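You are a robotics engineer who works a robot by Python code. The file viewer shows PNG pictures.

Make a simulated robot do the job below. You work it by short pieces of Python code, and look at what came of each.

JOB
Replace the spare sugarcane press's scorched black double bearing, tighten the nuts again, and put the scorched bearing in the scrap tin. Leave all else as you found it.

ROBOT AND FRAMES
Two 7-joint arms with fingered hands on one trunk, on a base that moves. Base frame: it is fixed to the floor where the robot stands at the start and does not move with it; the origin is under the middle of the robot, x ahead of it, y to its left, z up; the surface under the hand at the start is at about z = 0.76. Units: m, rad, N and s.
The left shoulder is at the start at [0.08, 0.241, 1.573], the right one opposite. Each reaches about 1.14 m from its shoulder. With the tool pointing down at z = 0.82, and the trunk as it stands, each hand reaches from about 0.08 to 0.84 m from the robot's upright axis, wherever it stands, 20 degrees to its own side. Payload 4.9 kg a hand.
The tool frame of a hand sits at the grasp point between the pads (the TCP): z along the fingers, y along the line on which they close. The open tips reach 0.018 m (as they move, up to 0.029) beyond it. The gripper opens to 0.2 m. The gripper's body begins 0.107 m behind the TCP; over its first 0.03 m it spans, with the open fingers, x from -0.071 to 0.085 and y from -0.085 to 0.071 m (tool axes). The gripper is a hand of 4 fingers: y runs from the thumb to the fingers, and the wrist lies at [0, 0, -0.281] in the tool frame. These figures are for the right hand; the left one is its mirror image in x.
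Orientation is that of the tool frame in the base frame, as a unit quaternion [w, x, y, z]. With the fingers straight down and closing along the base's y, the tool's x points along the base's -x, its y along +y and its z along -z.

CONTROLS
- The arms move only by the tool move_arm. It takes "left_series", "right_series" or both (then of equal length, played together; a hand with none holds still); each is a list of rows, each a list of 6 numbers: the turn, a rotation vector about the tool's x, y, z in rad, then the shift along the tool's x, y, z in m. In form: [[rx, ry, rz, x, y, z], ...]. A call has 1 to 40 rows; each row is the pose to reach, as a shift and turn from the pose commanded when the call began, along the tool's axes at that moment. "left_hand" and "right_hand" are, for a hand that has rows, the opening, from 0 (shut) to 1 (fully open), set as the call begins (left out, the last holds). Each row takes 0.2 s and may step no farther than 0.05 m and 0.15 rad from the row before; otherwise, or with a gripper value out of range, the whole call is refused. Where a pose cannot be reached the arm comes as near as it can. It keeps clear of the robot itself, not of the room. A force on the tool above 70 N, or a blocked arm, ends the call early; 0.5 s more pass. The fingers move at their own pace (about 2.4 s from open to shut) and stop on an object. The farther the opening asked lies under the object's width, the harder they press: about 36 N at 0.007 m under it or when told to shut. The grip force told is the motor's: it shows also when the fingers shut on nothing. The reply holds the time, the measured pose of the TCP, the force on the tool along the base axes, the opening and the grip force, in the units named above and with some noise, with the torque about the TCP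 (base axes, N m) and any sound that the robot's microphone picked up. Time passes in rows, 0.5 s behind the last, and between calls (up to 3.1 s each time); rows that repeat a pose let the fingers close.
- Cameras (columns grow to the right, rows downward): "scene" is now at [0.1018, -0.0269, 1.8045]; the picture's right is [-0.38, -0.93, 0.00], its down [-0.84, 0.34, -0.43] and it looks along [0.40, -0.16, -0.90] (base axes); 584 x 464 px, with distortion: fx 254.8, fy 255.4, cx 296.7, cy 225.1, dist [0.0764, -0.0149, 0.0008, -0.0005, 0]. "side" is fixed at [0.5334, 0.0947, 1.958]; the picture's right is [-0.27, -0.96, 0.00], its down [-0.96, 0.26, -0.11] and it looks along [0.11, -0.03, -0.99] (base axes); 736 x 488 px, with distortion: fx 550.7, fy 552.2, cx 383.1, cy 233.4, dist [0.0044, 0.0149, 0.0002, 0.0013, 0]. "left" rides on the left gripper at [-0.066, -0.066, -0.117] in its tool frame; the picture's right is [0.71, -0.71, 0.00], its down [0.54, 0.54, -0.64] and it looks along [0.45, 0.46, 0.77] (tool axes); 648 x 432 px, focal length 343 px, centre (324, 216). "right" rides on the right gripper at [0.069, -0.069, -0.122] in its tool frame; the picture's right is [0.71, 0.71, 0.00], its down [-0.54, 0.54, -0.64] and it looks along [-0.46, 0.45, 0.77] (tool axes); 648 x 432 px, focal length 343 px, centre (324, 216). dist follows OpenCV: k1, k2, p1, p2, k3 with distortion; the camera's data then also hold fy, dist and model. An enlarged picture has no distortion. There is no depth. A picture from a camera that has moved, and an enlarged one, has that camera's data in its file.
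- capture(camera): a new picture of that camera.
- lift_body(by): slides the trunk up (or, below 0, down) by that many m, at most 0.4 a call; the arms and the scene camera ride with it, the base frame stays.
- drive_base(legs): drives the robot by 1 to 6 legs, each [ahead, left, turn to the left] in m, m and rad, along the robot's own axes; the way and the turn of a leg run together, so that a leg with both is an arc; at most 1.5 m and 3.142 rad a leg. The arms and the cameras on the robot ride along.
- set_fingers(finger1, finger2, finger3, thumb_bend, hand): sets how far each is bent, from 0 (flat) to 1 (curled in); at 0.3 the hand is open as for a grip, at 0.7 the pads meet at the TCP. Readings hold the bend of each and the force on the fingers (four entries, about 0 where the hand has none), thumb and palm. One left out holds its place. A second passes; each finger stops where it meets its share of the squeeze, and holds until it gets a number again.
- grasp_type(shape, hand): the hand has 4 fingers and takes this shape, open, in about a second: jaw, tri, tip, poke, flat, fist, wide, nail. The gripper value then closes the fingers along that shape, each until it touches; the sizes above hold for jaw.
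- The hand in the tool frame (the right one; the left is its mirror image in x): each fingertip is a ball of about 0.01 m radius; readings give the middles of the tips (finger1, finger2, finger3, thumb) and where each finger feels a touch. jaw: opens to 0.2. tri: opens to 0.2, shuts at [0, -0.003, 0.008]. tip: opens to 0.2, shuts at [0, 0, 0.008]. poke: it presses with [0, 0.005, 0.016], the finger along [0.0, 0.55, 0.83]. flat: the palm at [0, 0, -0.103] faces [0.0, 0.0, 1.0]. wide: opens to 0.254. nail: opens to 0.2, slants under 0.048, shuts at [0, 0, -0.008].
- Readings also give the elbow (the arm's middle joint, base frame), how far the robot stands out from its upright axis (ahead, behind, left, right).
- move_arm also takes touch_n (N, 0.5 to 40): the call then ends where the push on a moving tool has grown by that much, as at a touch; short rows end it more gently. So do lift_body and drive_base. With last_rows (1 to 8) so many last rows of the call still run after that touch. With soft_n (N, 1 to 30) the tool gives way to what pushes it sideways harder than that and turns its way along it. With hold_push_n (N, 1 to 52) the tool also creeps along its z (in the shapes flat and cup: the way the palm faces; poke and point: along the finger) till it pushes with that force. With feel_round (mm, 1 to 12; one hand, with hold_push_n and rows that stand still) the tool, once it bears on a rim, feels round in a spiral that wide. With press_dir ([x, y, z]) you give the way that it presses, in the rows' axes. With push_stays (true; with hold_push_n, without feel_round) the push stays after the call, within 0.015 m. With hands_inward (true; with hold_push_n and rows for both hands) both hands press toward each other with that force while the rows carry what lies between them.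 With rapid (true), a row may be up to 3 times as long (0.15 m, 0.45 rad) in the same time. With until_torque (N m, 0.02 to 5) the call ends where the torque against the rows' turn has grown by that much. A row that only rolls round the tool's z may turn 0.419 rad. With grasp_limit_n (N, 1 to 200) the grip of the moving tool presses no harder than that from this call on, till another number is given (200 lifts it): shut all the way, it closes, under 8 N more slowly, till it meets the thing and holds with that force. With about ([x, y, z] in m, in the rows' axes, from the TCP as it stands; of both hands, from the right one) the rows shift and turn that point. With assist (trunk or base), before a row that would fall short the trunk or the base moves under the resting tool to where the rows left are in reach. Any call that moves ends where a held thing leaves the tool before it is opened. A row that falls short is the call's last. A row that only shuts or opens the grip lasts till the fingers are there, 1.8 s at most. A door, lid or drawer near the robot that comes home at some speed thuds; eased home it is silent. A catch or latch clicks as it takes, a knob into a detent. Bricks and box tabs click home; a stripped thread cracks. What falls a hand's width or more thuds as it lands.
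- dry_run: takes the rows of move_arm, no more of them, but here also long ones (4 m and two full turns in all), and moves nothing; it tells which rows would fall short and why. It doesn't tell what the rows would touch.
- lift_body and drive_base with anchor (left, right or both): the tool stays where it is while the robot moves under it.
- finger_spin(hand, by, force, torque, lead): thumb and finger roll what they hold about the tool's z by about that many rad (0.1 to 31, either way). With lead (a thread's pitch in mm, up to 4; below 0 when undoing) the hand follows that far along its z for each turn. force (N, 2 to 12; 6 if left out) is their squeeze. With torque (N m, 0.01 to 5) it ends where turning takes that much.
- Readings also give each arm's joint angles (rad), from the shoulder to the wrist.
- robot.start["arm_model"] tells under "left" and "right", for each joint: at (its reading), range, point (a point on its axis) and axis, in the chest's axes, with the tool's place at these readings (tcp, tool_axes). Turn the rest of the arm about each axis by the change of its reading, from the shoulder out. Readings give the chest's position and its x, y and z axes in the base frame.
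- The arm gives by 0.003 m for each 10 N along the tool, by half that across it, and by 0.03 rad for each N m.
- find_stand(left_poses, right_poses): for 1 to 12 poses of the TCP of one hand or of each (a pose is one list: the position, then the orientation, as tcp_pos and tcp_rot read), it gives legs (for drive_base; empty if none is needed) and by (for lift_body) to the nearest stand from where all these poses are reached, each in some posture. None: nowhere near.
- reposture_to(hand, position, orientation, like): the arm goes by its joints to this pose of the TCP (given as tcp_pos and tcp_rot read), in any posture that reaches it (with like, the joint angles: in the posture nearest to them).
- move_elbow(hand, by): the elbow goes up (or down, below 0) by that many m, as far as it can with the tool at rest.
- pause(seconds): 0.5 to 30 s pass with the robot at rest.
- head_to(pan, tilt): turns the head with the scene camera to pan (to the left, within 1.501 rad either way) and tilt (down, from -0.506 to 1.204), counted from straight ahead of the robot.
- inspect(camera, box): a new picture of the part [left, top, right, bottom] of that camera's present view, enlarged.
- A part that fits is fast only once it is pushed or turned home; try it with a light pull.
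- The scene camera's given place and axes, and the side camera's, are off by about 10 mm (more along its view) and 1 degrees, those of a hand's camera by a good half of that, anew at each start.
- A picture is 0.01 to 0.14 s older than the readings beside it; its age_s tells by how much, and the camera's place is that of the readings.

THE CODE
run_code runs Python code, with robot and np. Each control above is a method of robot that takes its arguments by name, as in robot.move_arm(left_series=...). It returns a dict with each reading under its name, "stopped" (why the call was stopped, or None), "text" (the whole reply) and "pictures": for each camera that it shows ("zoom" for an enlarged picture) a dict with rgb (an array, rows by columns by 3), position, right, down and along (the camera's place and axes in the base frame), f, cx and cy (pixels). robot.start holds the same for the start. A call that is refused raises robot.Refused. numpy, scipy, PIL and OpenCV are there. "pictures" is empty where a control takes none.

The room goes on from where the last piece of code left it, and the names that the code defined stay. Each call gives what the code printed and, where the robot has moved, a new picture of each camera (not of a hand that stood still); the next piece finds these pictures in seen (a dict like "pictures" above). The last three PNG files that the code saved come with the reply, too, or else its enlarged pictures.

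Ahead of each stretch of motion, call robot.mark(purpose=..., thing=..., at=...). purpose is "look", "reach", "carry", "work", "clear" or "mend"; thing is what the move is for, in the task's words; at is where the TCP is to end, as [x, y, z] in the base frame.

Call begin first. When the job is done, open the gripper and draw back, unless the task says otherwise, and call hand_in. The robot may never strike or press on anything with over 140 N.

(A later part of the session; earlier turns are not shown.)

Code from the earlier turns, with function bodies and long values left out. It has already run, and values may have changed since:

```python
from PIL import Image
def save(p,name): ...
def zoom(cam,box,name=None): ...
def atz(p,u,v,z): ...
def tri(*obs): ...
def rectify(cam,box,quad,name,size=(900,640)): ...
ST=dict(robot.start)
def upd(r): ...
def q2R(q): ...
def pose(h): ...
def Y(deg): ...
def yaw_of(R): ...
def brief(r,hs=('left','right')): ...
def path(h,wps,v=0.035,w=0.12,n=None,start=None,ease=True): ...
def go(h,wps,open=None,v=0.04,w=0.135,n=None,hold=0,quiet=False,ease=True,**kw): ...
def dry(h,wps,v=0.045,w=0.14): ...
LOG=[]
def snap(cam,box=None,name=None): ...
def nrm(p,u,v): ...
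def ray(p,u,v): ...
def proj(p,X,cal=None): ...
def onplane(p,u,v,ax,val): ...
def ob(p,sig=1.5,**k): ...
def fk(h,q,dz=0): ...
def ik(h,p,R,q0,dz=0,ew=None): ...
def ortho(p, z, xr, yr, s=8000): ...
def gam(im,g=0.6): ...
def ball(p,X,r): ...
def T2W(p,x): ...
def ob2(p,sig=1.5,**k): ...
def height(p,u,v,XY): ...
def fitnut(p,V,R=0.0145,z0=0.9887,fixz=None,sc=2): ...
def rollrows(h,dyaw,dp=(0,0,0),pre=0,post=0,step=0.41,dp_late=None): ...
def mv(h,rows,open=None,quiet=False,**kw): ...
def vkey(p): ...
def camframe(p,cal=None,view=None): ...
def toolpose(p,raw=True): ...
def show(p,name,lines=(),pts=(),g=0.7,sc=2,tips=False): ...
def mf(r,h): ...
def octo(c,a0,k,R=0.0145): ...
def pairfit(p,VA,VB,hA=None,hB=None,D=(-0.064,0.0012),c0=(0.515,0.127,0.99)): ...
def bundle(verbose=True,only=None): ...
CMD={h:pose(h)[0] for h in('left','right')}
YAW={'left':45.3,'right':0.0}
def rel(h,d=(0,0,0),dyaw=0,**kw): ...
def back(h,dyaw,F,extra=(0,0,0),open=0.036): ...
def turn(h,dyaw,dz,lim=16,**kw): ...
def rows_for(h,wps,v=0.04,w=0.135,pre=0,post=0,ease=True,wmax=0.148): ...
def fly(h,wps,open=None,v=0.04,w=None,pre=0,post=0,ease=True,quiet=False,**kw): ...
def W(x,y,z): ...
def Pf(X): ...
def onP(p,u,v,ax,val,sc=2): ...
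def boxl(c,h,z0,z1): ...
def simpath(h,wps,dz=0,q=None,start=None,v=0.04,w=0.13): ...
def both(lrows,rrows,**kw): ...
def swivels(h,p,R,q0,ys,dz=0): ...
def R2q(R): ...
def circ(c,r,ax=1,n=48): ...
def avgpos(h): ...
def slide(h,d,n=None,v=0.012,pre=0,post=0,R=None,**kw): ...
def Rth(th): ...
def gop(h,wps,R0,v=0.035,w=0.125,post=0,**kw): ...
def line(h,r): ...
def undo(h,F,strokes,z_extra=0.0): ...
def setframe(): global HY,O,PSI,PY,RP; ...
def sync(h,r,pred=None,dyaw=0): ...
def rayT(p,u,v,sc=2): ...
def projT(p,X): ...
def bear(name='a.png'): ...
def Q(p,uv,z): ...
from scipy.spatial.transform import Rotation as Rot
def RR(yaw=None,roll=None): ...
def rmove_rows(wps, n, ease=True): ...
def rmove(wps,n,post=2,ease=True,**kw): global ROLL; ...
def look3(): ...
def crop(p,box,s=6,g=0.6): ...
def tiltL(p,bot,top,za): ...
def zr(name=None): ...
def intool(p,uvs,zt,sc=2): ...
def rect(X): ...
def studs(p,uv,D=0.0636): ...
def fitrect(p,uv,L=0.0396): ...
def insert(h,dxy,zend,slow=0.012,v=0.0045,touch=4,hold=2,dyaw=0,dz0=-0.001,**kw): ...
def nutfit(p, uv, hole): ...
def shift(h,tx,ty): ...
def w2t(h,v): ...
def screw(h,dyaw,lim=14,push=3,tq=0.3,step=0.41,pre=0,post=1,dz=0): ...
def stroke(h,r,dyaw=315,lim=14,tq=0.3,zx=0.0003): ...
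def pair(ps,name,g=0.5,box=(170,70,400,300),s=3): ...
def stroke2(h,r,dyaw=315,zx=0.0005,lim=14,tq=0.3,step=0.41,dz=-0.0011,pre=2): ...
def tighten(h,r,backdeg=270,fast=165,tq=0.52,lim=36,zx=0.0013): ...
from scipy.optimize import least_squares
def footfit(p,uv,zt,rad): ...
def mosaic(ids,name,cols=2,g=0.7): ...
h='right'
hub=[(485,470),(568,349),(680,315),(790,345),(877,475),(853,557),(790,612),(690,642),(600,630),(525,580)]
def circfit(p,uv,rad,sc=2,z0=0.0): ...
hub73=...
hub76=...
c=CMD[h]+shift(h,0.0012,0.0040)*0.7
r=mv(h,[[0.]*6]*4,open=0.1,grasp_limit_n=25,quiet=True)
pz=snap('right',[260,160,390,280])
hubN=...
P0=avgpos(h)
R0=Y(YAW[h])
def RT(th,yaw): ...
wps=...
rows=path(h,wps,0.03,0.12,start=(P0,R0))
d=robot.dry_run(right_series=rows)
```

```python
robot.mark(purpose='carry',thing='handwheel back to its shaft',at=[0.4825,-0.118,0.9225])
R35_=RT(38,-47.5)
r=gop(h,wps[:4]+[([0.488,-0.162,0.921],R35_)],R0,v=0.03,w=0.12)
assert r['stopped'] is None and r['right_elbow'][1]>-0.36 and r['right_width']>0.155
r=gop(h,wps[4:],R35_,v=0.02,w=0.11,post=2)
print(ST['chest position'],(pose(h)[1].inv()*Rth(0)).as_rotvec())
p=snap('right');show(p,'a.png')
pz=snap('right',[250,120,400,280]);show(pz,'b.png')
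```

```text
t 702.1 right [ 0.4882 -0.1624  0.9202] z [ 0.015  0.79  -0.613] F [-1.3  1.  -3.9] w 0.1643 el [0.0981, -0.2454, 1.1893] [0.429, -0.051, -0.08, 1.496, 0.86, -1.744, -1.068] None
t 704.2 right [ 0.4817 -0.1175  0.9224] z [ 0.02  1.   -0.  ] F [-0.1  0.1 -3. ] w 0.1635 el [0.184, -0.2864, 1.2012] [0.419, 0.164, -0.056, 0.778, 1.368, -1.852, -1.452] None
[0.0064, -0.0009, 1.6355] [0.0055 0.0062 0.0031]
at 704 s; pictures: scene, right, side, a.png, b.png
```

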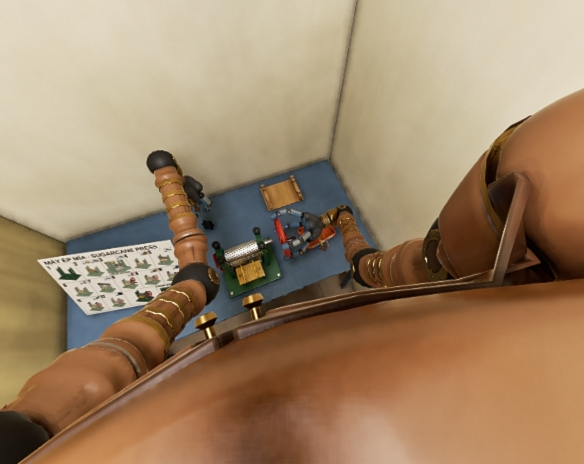

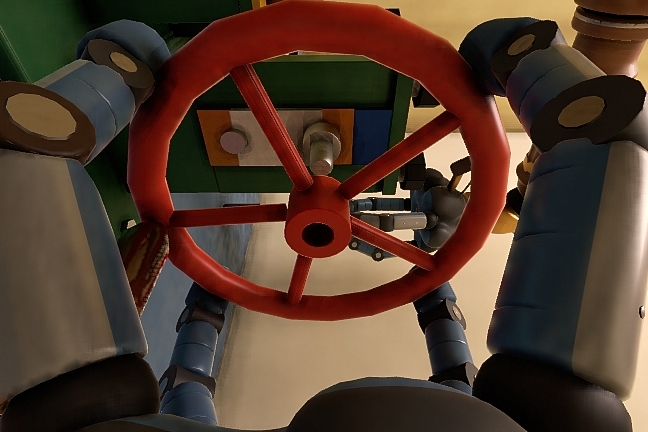

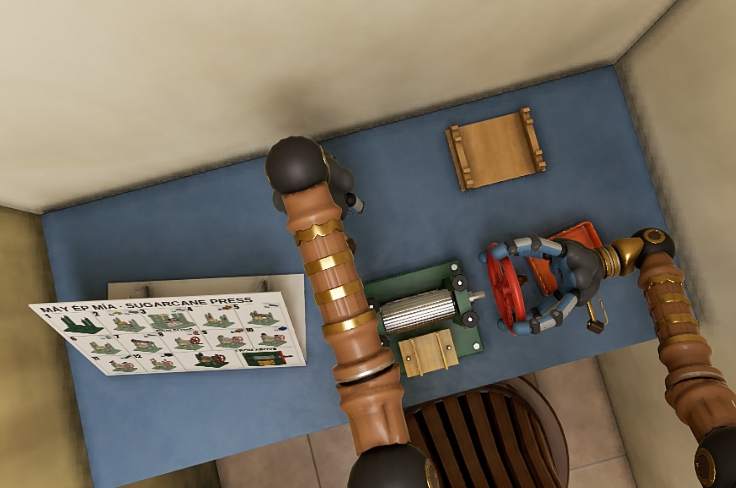

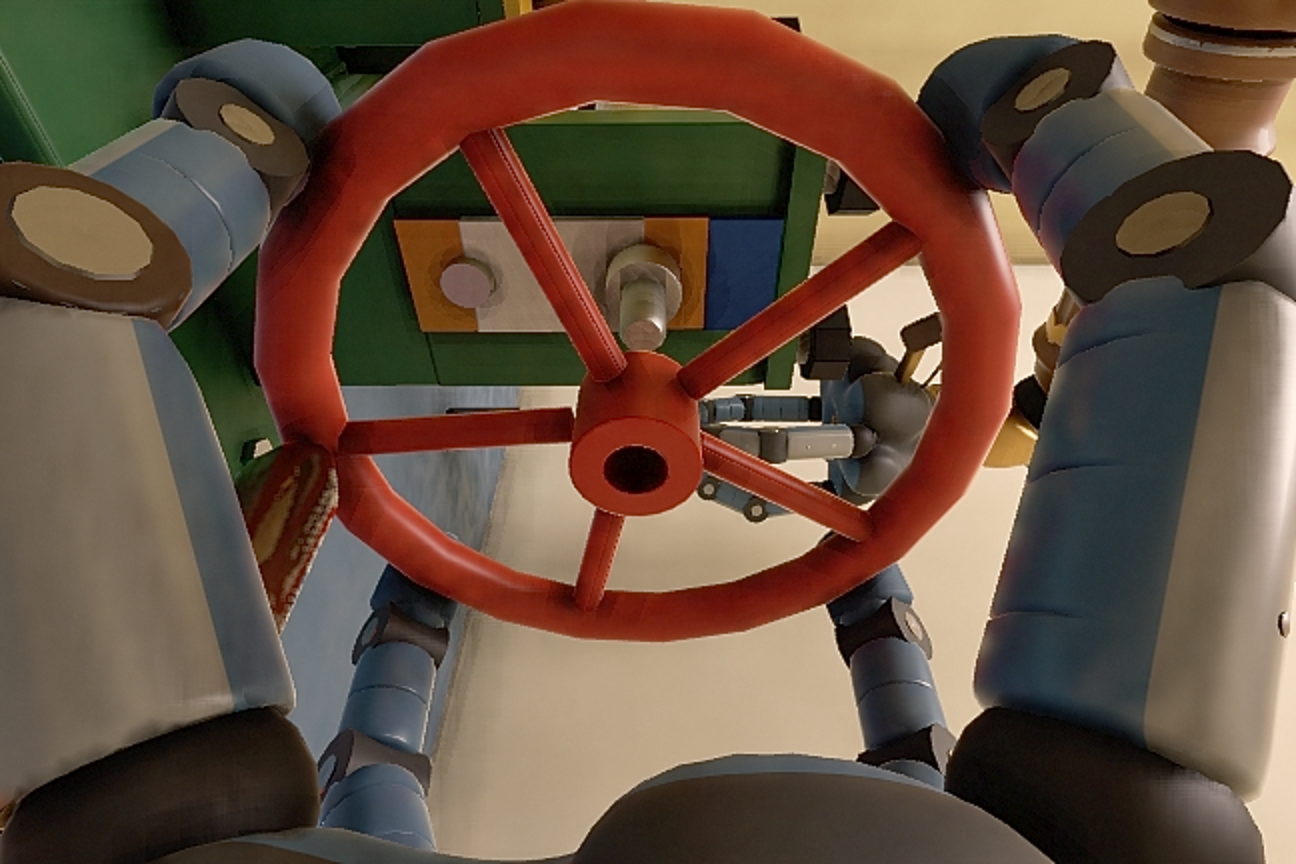

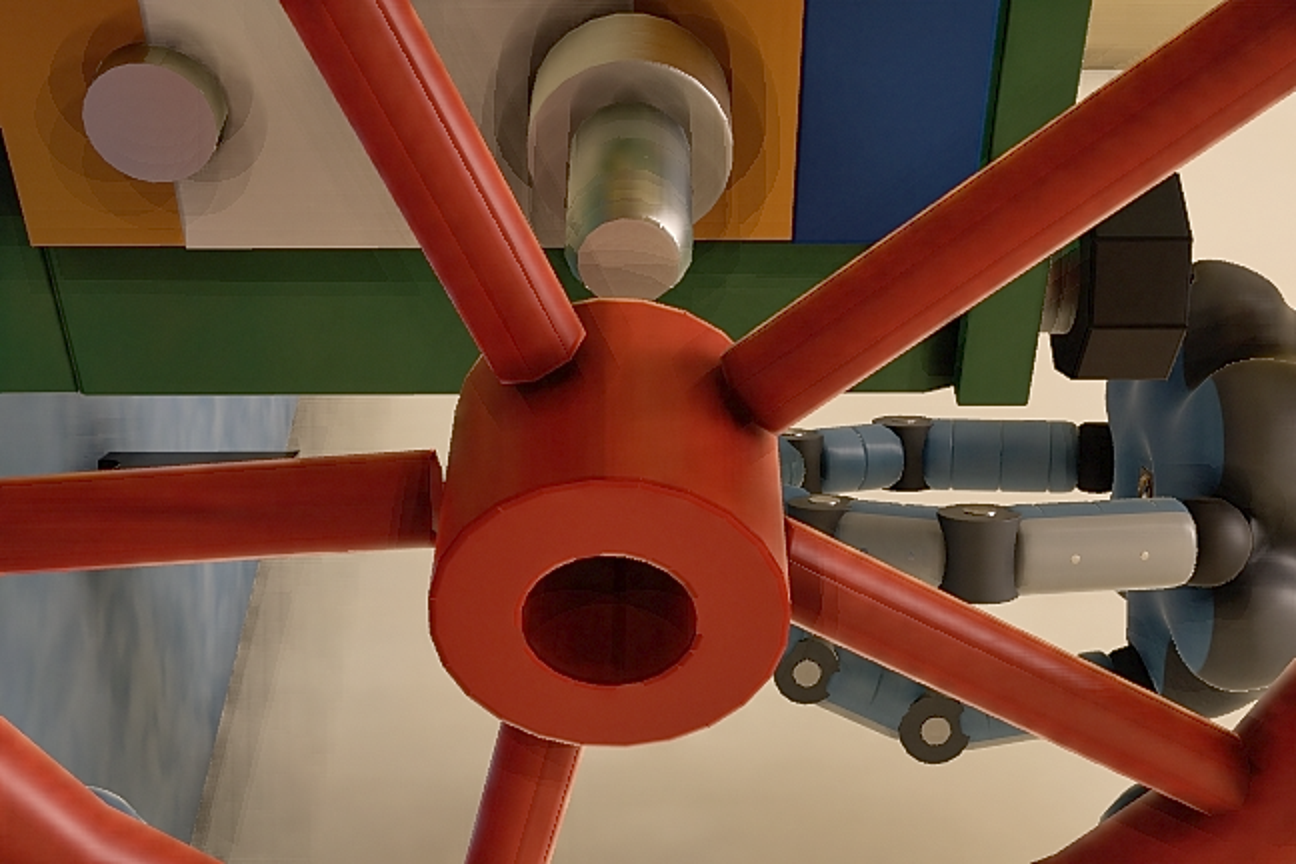

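```python
ps=snap('side',[450,262,540,322]);show(ps,'a.png')
pw=snap('right',[230,90,410,200]);show(pw,'b.png')
show(LOG[70],'c.png')
```

```text
at 704 s; pictures: a.png, b.png, c.png
```

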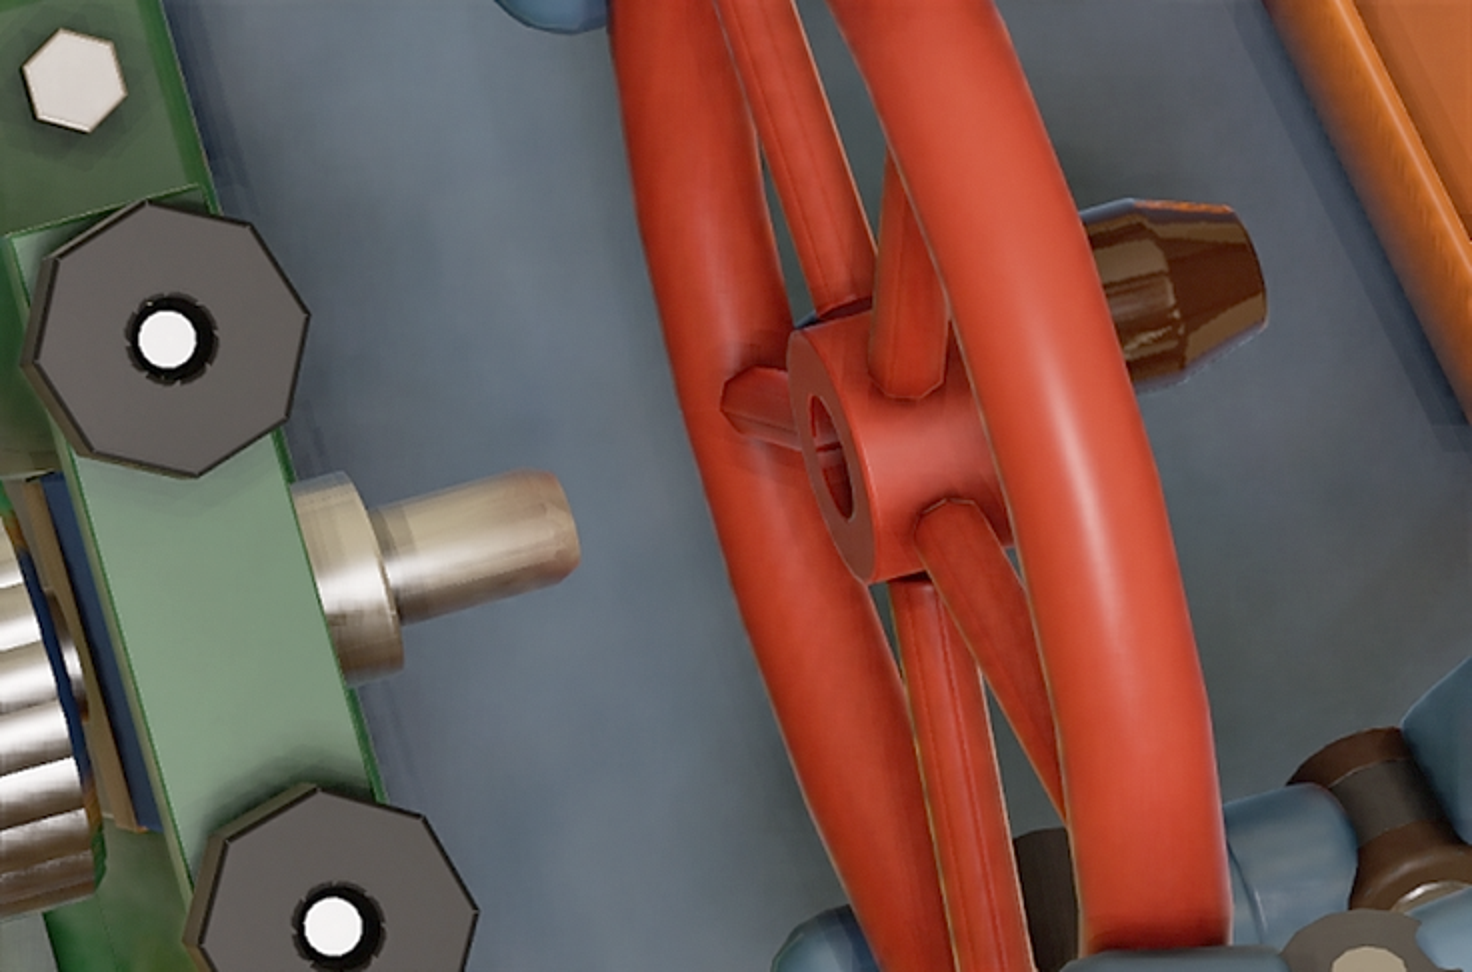

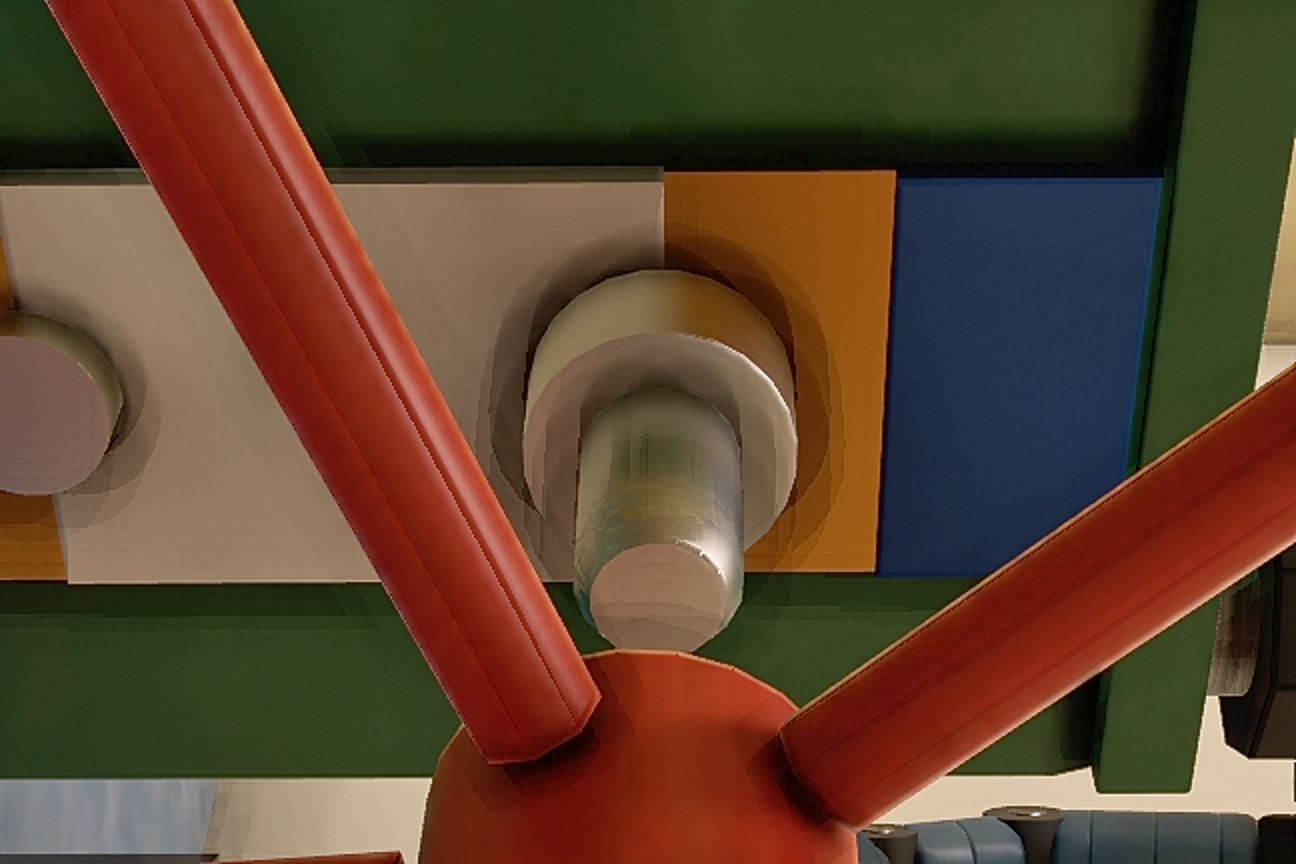

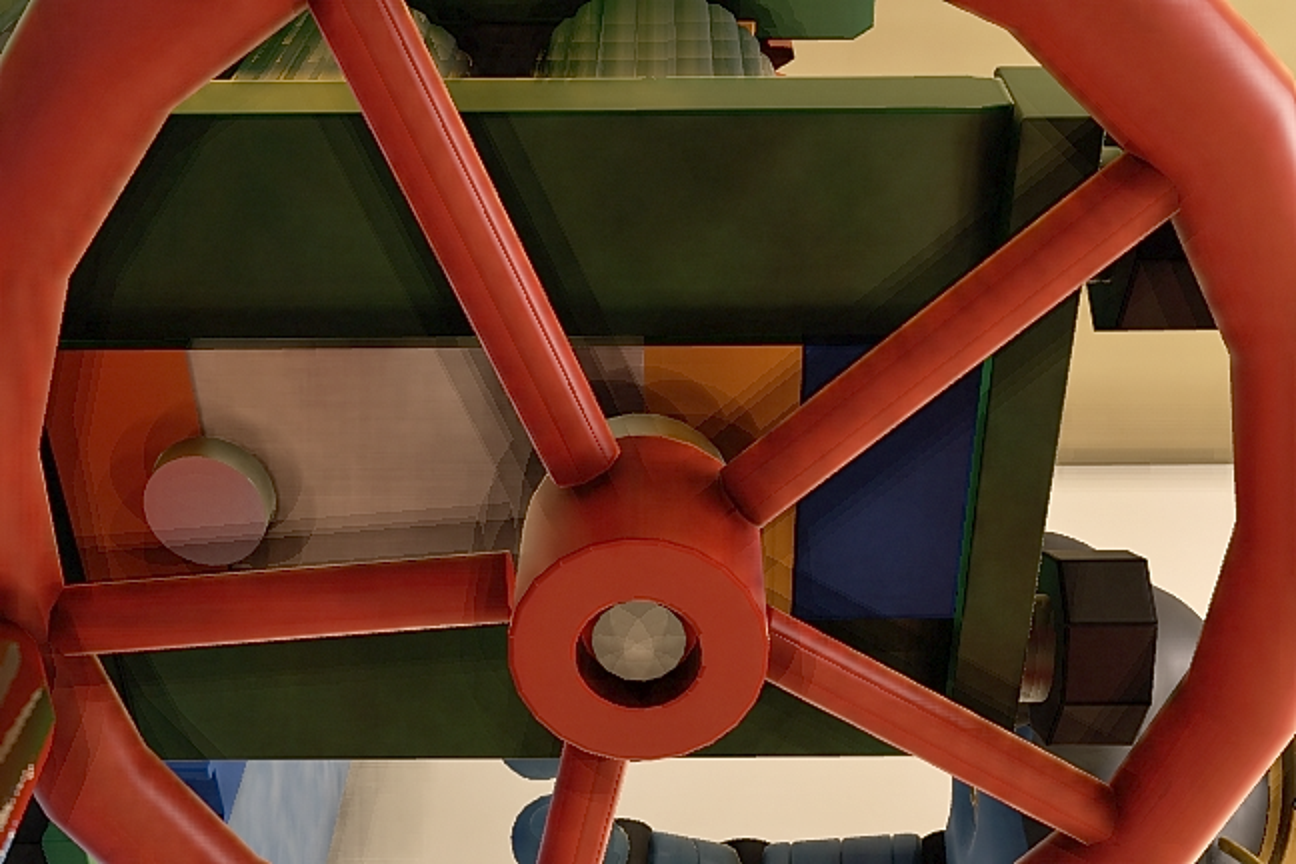

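```python
def onz(p,uv,z,sc=2):
    o,d=ray(p,uv[0]/sc,uv[1]/sc);return o+d*(z-o[2])/d[2]
z=0.923
sh=[onz(ps,u,z) for u in [(368,510),(401,624),(527,470),(556,585),(553,474),(578,567)]]
bo=[onz(ps,u,z) for u in [(814,395),(851,521),(798,330),(870,584)]]
for X in sh+bo: print(Pf(X).round(4))
sx=np.mean([Pf(X)[0] for X in sh[:4]]);bx=np.mean([Pf(X)[0] for X in bo]);print('shaft x',sx,'bore x',bx,'gap',np.mean([Pf(X)[1] for X in sh[4:]])-np.mean([Pf(X)[1] for X in bo]))
# hand camera: hub, collar, tip
hb=[(430,600),(445,560),(497,503),(545,485),(595,478),(690,490),(760,535),(790,605),(775,665),(710,725),(620,746),(530,733),(455,680)]
hc=circfit(pz,hb,0.0148,z0=-0.02);print('hub',hc)
gap=np.mean([Pf(X)[1] for X in sh[4:]])-np.mean([Pf(X)[1] for X in bo])
for zt in (0.034,0.036,0.038,0.040):
    X=intool(pw,[(589,600),(728,600),(658,543),(658,655)],zt)*1000;c=np.r_[X[:,:2].mean(0)];print(zt,'tip',c.round(1),'dia',np.linalg.norm(X[1]-X[0]).round(1),'world off',Rth(0).apply(np.r_[c-hc[0][:2],0]).round(1))
X=intool(pz,[(622,299)],0.007);print(X*1000)
```

```text
[ 0.0066 -0.1044  0.923 ]
[-0.0067 -0.1045  0.923 ]
[ 0.0063 -0.123   0.923 ]
[-0.007  -0.1226  0.923 ]
[ 0.0051 -0.1258  0.923 ]
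[-0.0057 -0.1256  0.923 ]
[ 0.0061 -0.1567  0.923 ]
[-0.0086 -0.1568  0.923 ]
[ 0.0136 -0.1571  0.923 ]
[-0.016  -0.1569  0.923 ]
shaft x -0.00017546121350241672 bore x -0.0012427856419321365 gap 0.031203241664427145
hub (array([  1.1,  -2.1, -20.2]), 0.36)
0.034 tip [ 2.  -1.3] dia 10.8 world off [-0.1  0.   1.2]
0.036 tip [ 1.1 -0.4] dia 10.9 world off [ 1.1 -0.   1.2]
0.038 tip [0.2 0.4] dia 11.1 world off [ 2.4 -0.   1.2]
0.04 tip [-0.7  1.3] dia 11.2 world off [ 3.7 -0.   1.1]
[[ 11.0638 -10.683    7.    ]]
at 704 s; pictures: none, as the robot has not moved
```

```python
robot.mark(purpose='work',thing='handwheel: push it onto the shaft',at=[0.484,-0.064,0.923])
Rm=pose(h)[1];ax=Rth(0).apply([0,0,1]);rv=(Rm.inv()*Rth(0)).as_rotvec()*0.8
corr=np.array([0.0010,0,0.0009])
ss=np.r_[0.004,0.009,0.014,0.019,0.024,0.028,0.031,np.arange(0.0335,0.058,0.0028)]
rows=[[*map(float,rv*min(1,s/0.012)),*map(float,Rm.inv().apply(ax*s+corr*min(1,s/0.012)))] for s in ss]
def rep(r):
    P=avgpos(h);print('t',r['t'],P.round(4),'press',Pf(P).round(4),'F',mf(r,h).round(1),'T',r[h+'_ft_torque'],'w',r[h+'_width'],'ff',r[h+'_finger forces'],'el',r[h+'_elbow'],r['stopped'])
    known=('t:','left_','right_','trunk','robot x','stands','chest','head','left joints','right joints','stopped','stops so far')
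    ex=[l for l in r['text'].split('\n') if l.strip() and not l.startswith(known)]
    if ex: print('   ',ex)
r=mv(h,rows,quiet=True,touch_n=8);rep(r)
ps=snap('side',[450,262,540,322]);show(ps,'a.png')
pz=snap('right',[260,160,390,280]);show(pz,'b.png')
```

```text
t 707.9 [ 0.4837 -0.0619  0.9245] press [ 0.0012 -0.1088  0.9245] F [ 0.1 -3.4 -2.4] T [-0.12, 0.01, 0.3] w 0.1634 ff [23.6, 19.3, 23.6, 0.1, 24.8, 0.0] el [0.1729, -0.2666, 1.2008] None
    ['heard: snap']
at 708 s; pictures: scene, right, side, a.png, b.png
```

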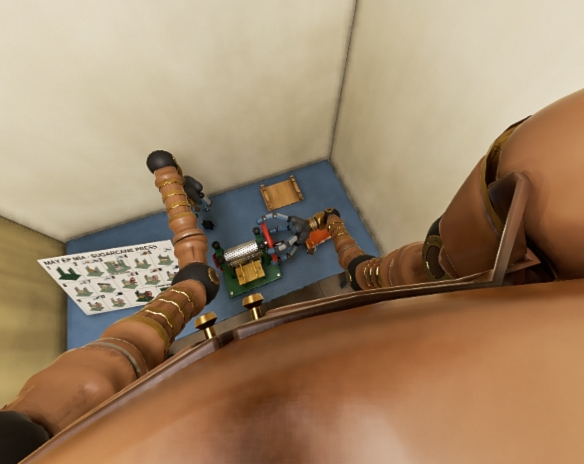

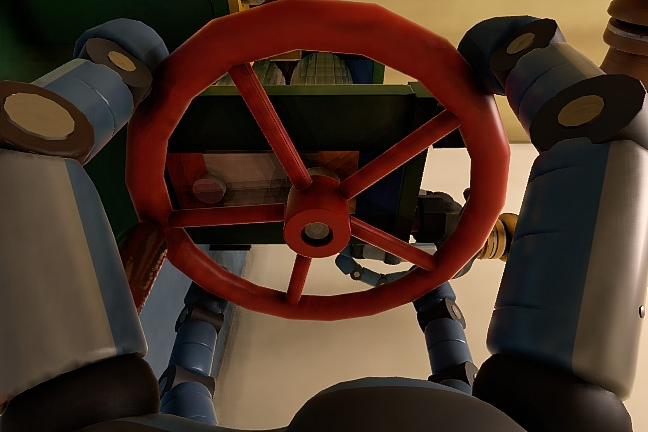

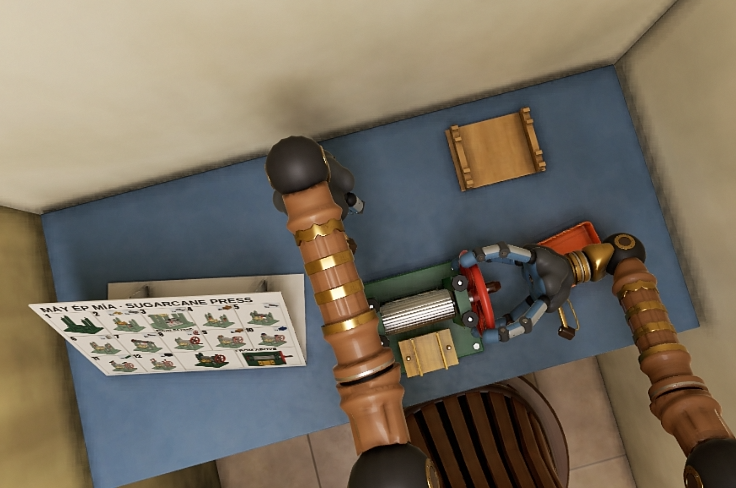

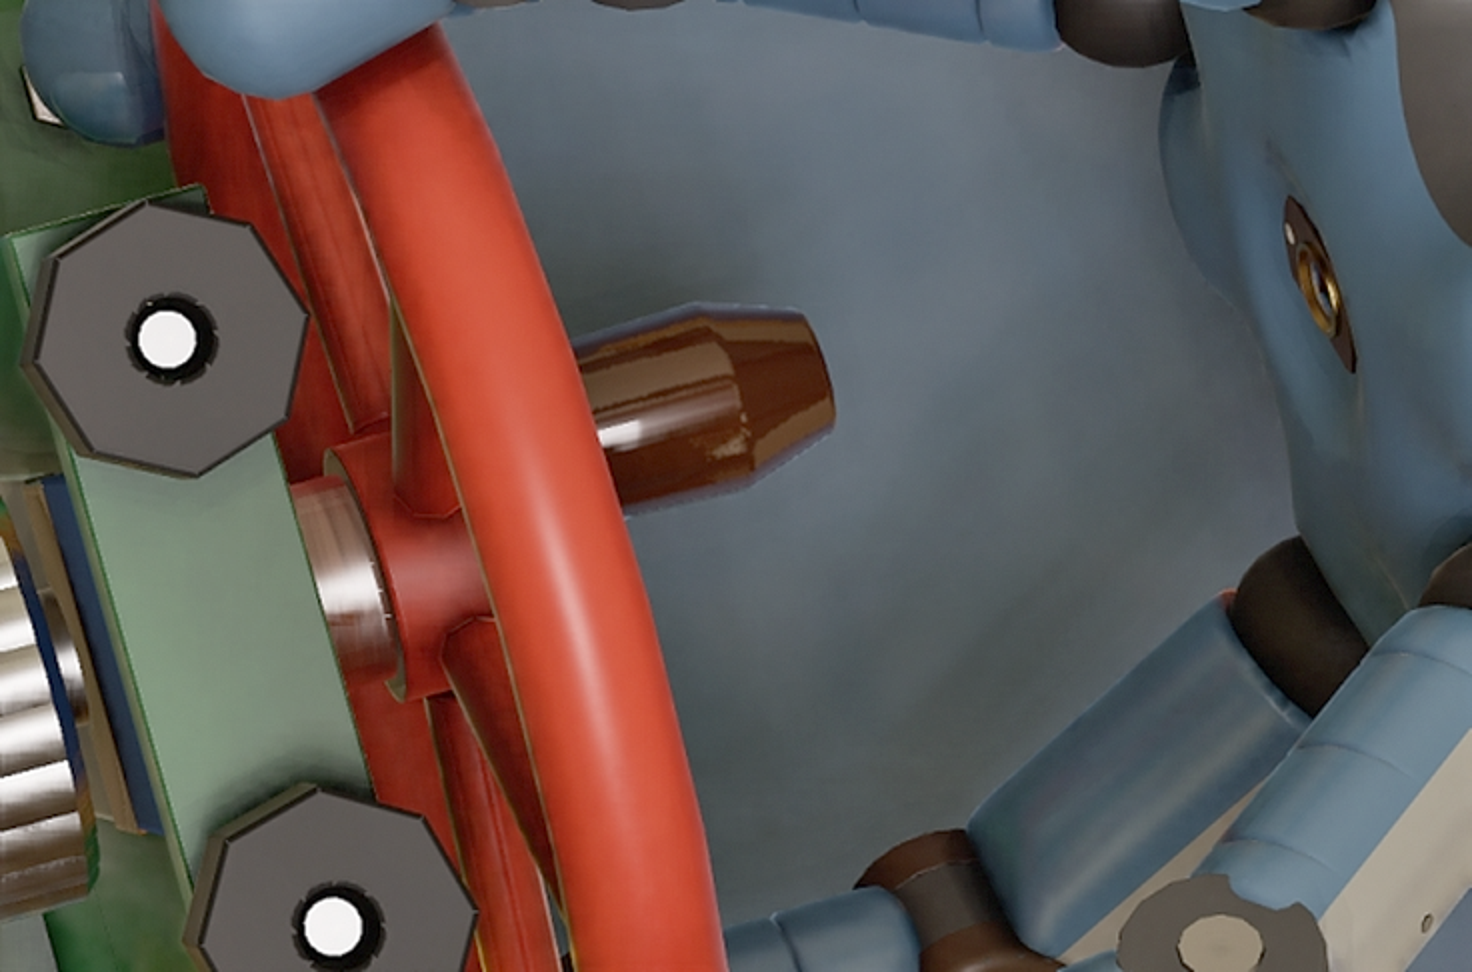

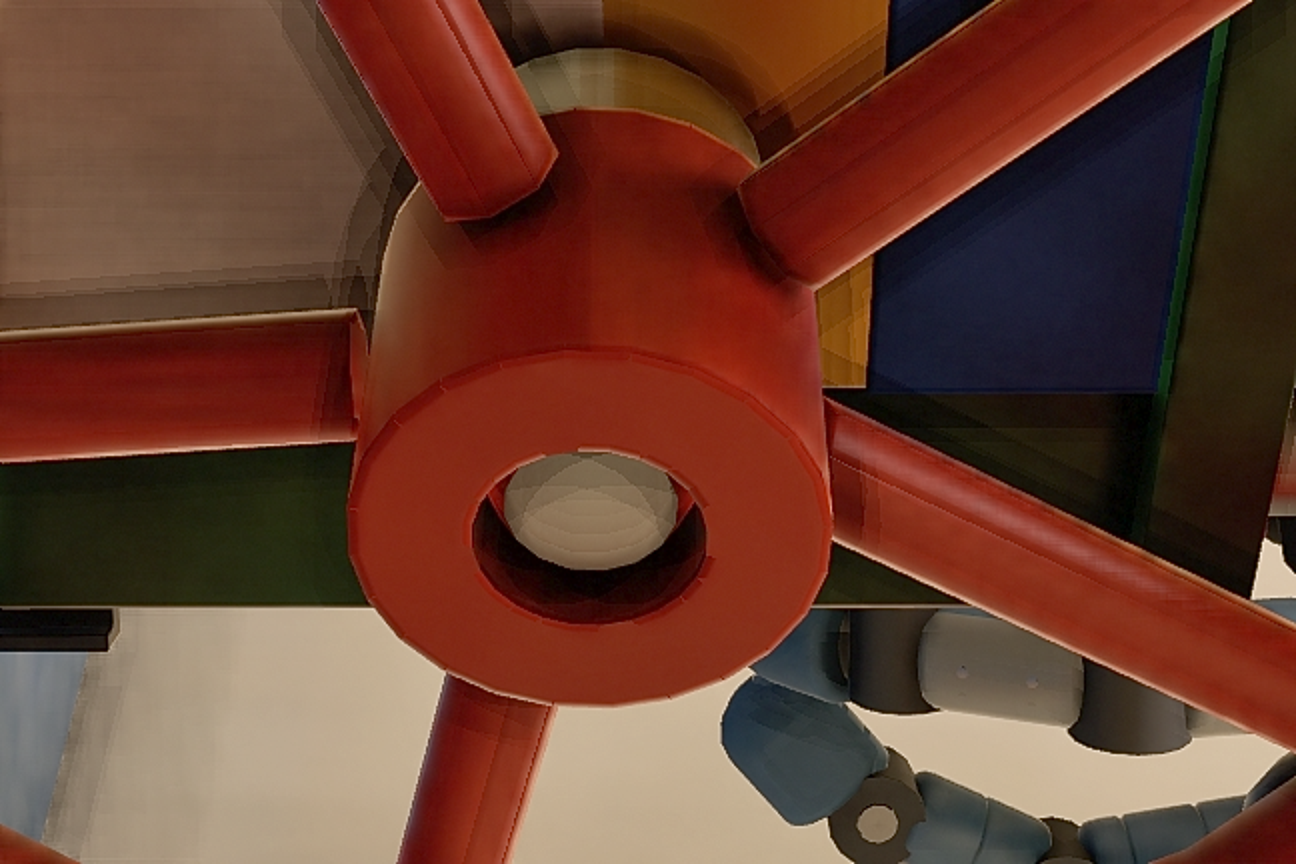

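```python
print([(q['id'],round(q['f']),np.round([q['cx'],q['cy']])) for q in LOG[:80] if q['cam']=='side'])
def warp(q,ref):
    # same fixed camera: resample q into ref's zoom frame
    H,Wd=ref['rgb'].shape[:2];u,v=np.meshgrid(np.arange(Wd),np.arange(H))
    M=lambda p:np.array([p['right'],p['down'],p['along']]).T
    d=np.stack([(u-ref['cx'])/ref['f'],(v-ref['cy'])/ref['f'],np.ones_like(u,float)],-1)@M(ref).T@M(q)
    import cv2
    return cv2.remap(np.asarray(q['rgb']),(d[...,0]/d[...,2]*q['f']+q['cx']).astype('f4'),(d[...,1]/d[...,2]*q['f']+q['cy']).astype('f4'),cv2.INTER_CUBIC)
ps2=snap('side',[425,268,515,328])
ids=[q['id'] for q in LOG[:78] if q['cam']=='side' and q['f']>1500]
print(ids)
ims=[warp(LOG[i],ps2) for i in ids[:1]+ids[-2:]]+[ps2['rgb']]
Image.fromarray(gam(np.vstack([np.hstack(ims[:2]),np.hstack(ims[2:4])]),0.7)).save('a.png')
```

```text
[(6, 5066, array([1547., -551.])), (20, 3313, array([260., 650.])), (47, 3316, array([381., 170.])), (52, 3582, array([ 356., -367.])), (59, 3582, array([ 356., -367.])), (63, 1250, array([ 36., 313.])), (74, 2240, array([-107.,   14.])), (77, 3358, array([-222., -101.]))]
[6, 20, 47, 52, 59, 74, 77]
at 708 s; pictures: a.png
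```

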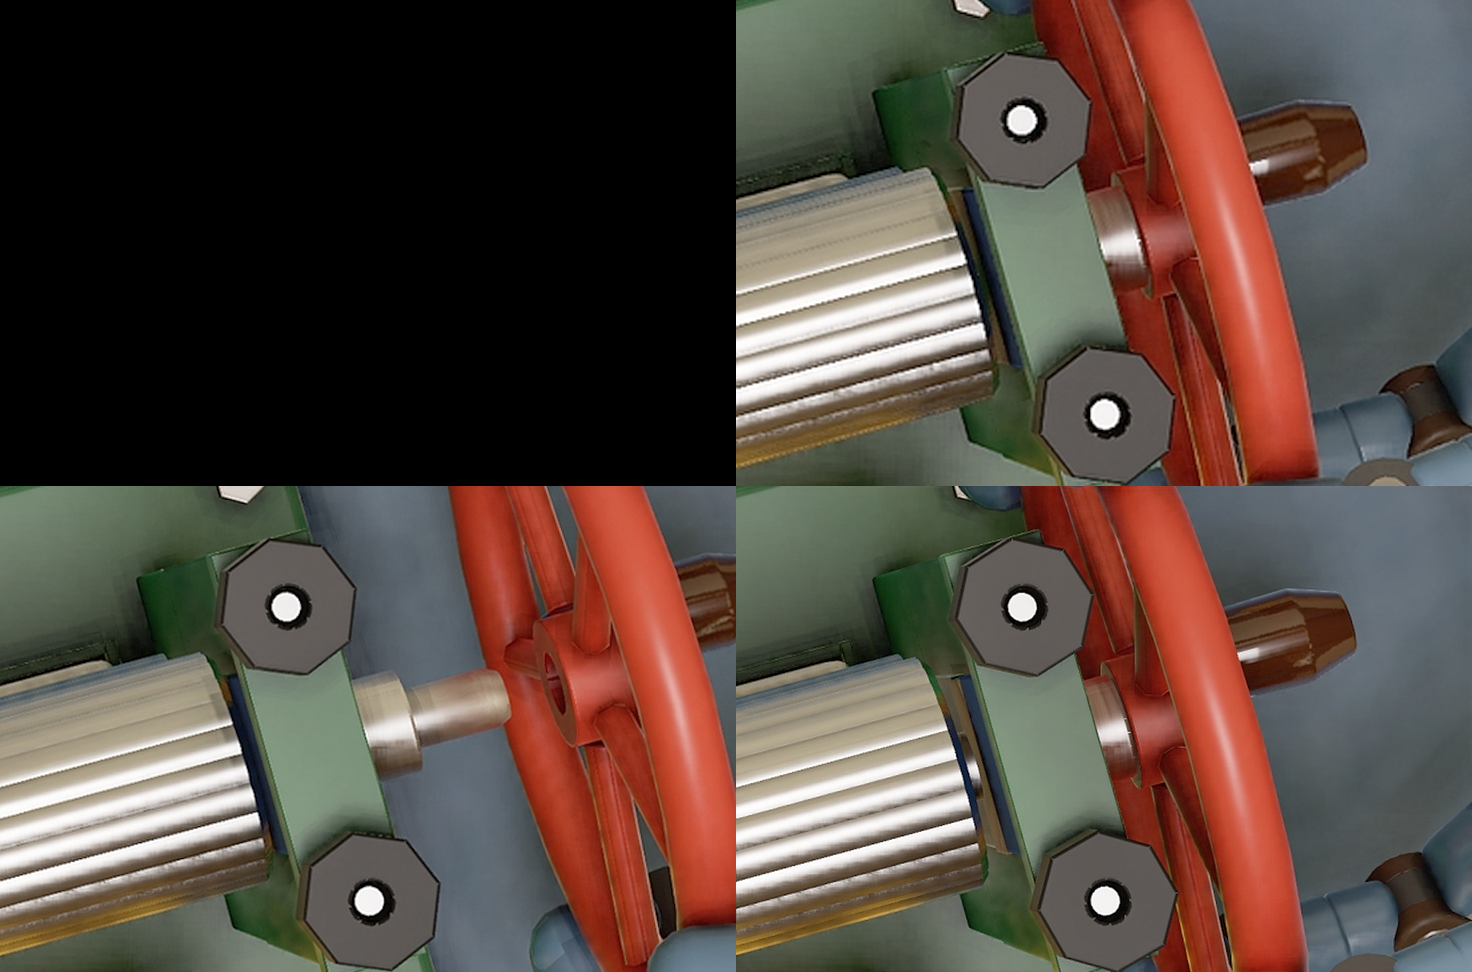

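```python
robot.mark(purpose='work',thing='handwheel: light pull to check the snap',at=[0.4837,-0.065,0.924])
Rm=pose(h)[1]
rows=[[0,0,0,*map(float,Rm.inv().apply(-ax*s))] for s in (0.0014,0.0028,0.0042,0.0042,0.0042)]
r=mv(h,rows,quiet=True,touch_n=12);rep(r)
ps3=snap('side',[425,268,515,328])
Image.fromarray(gam(np.vstack([np.hstack([warp(LOG[74],ps3),ps2['rgb']]),np.hstack([ps3['rgb'],np.abs(warp(LOG[74],ps3).astype(int)-ps3['rgb']).astype('u1')])]),0.7)).save('a.png')
pz=snap('right',[260,160,390,280]);show(pz,'b.png')
```

```text
t 709.1 [ 0.4845 -0.0629  0.9247] press [ 0.002  -0.1098  0.9247] F [-0.   4.1 -4.2] T [-0.06, -0.01, 0.12] w 0.1634 ff [24.6, 18.9, 24.9, 0.0, 25.8, 0.1] el [0.1729, -0.2666, 1.2008] None
at 709 s; pictures: scene, side, a.png, b.png
```

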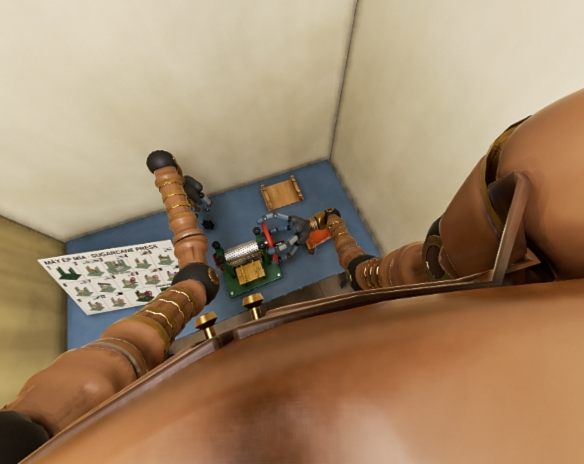

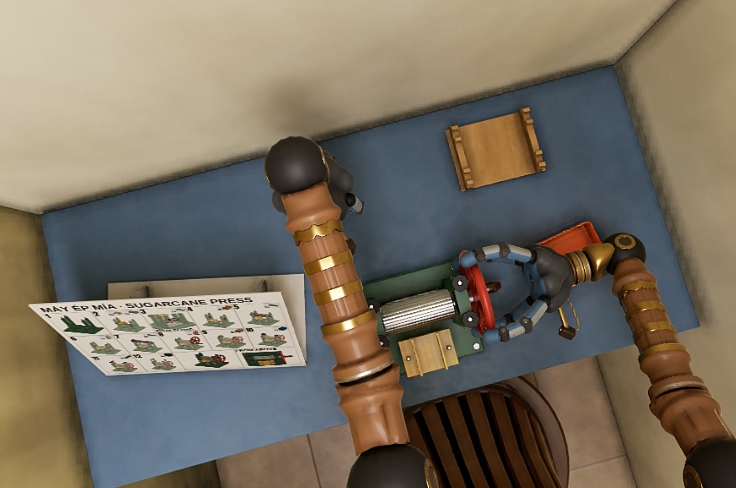

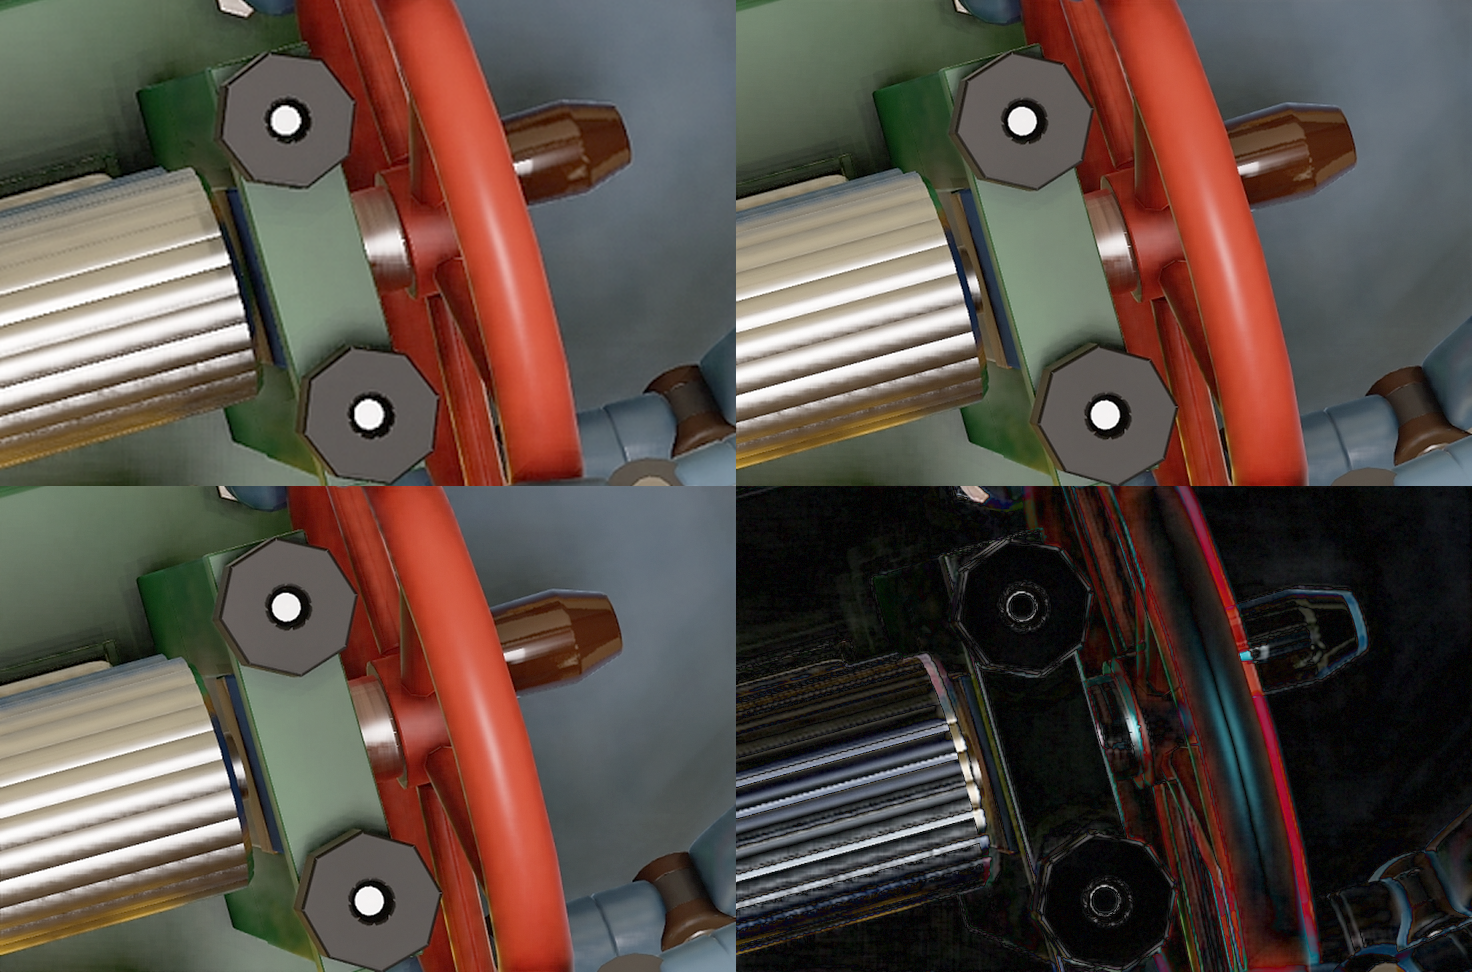

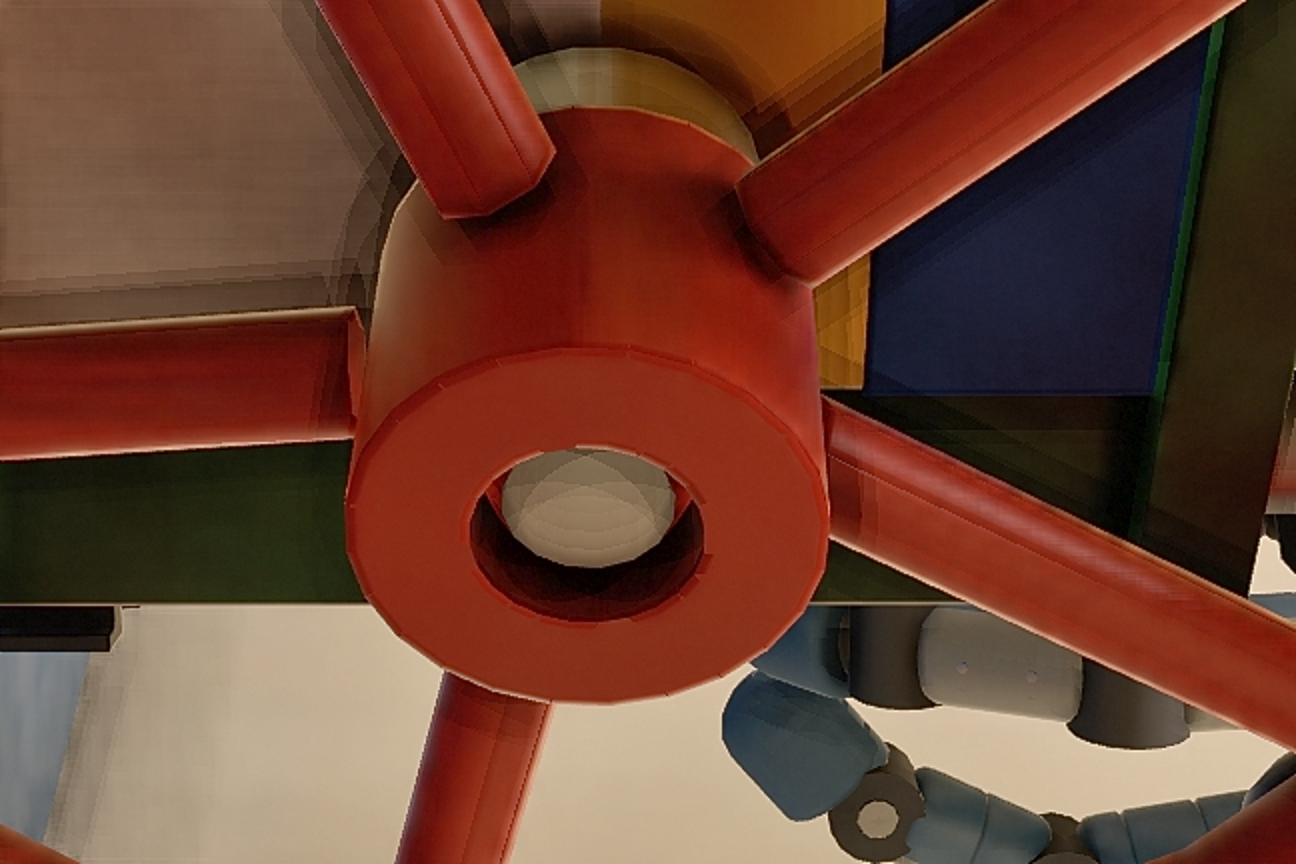

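```python
Rm=pose(h)[1]
rows=[[0,0,0,*map(float,Rm.inv().apply(-ax*s))] for s in (0.0014,0.0028,0.0028,0.0028)]
r=mv(h,rows,quiet=True,touch_n=7);rep(r)
ps3=snap('side',[425,268,515,328])
Image.fromarray(gam(np.vstack([np.hstack([warp(LOG[74],ps3),ps2['rgb']]),np.hstack([ps3['rgb'],np.abs(warp(LOG[74],ps3).astype(int)-ps3['rgb']).astype('u1')])]),0.7)).save('a.png')
pz=snap('right',[260,160,390,280]);show(pz,'b.png')
```

```text
t 710.1 [ 0.4833 -0.0664  0.924 ] press [ 0.0009 -0.1133  0.924 ] F [ 1.2  4.5 -1. ] T [-0.09, -0.01, 0.02] w 0.1634 ff [25.0, 19.4, 24.6, 0.0, 25.1, 0.1] el [0.1729, -0.2666, 1.2008] None
at 710 s; pictures: scene, right, side, a.png, b.png
```

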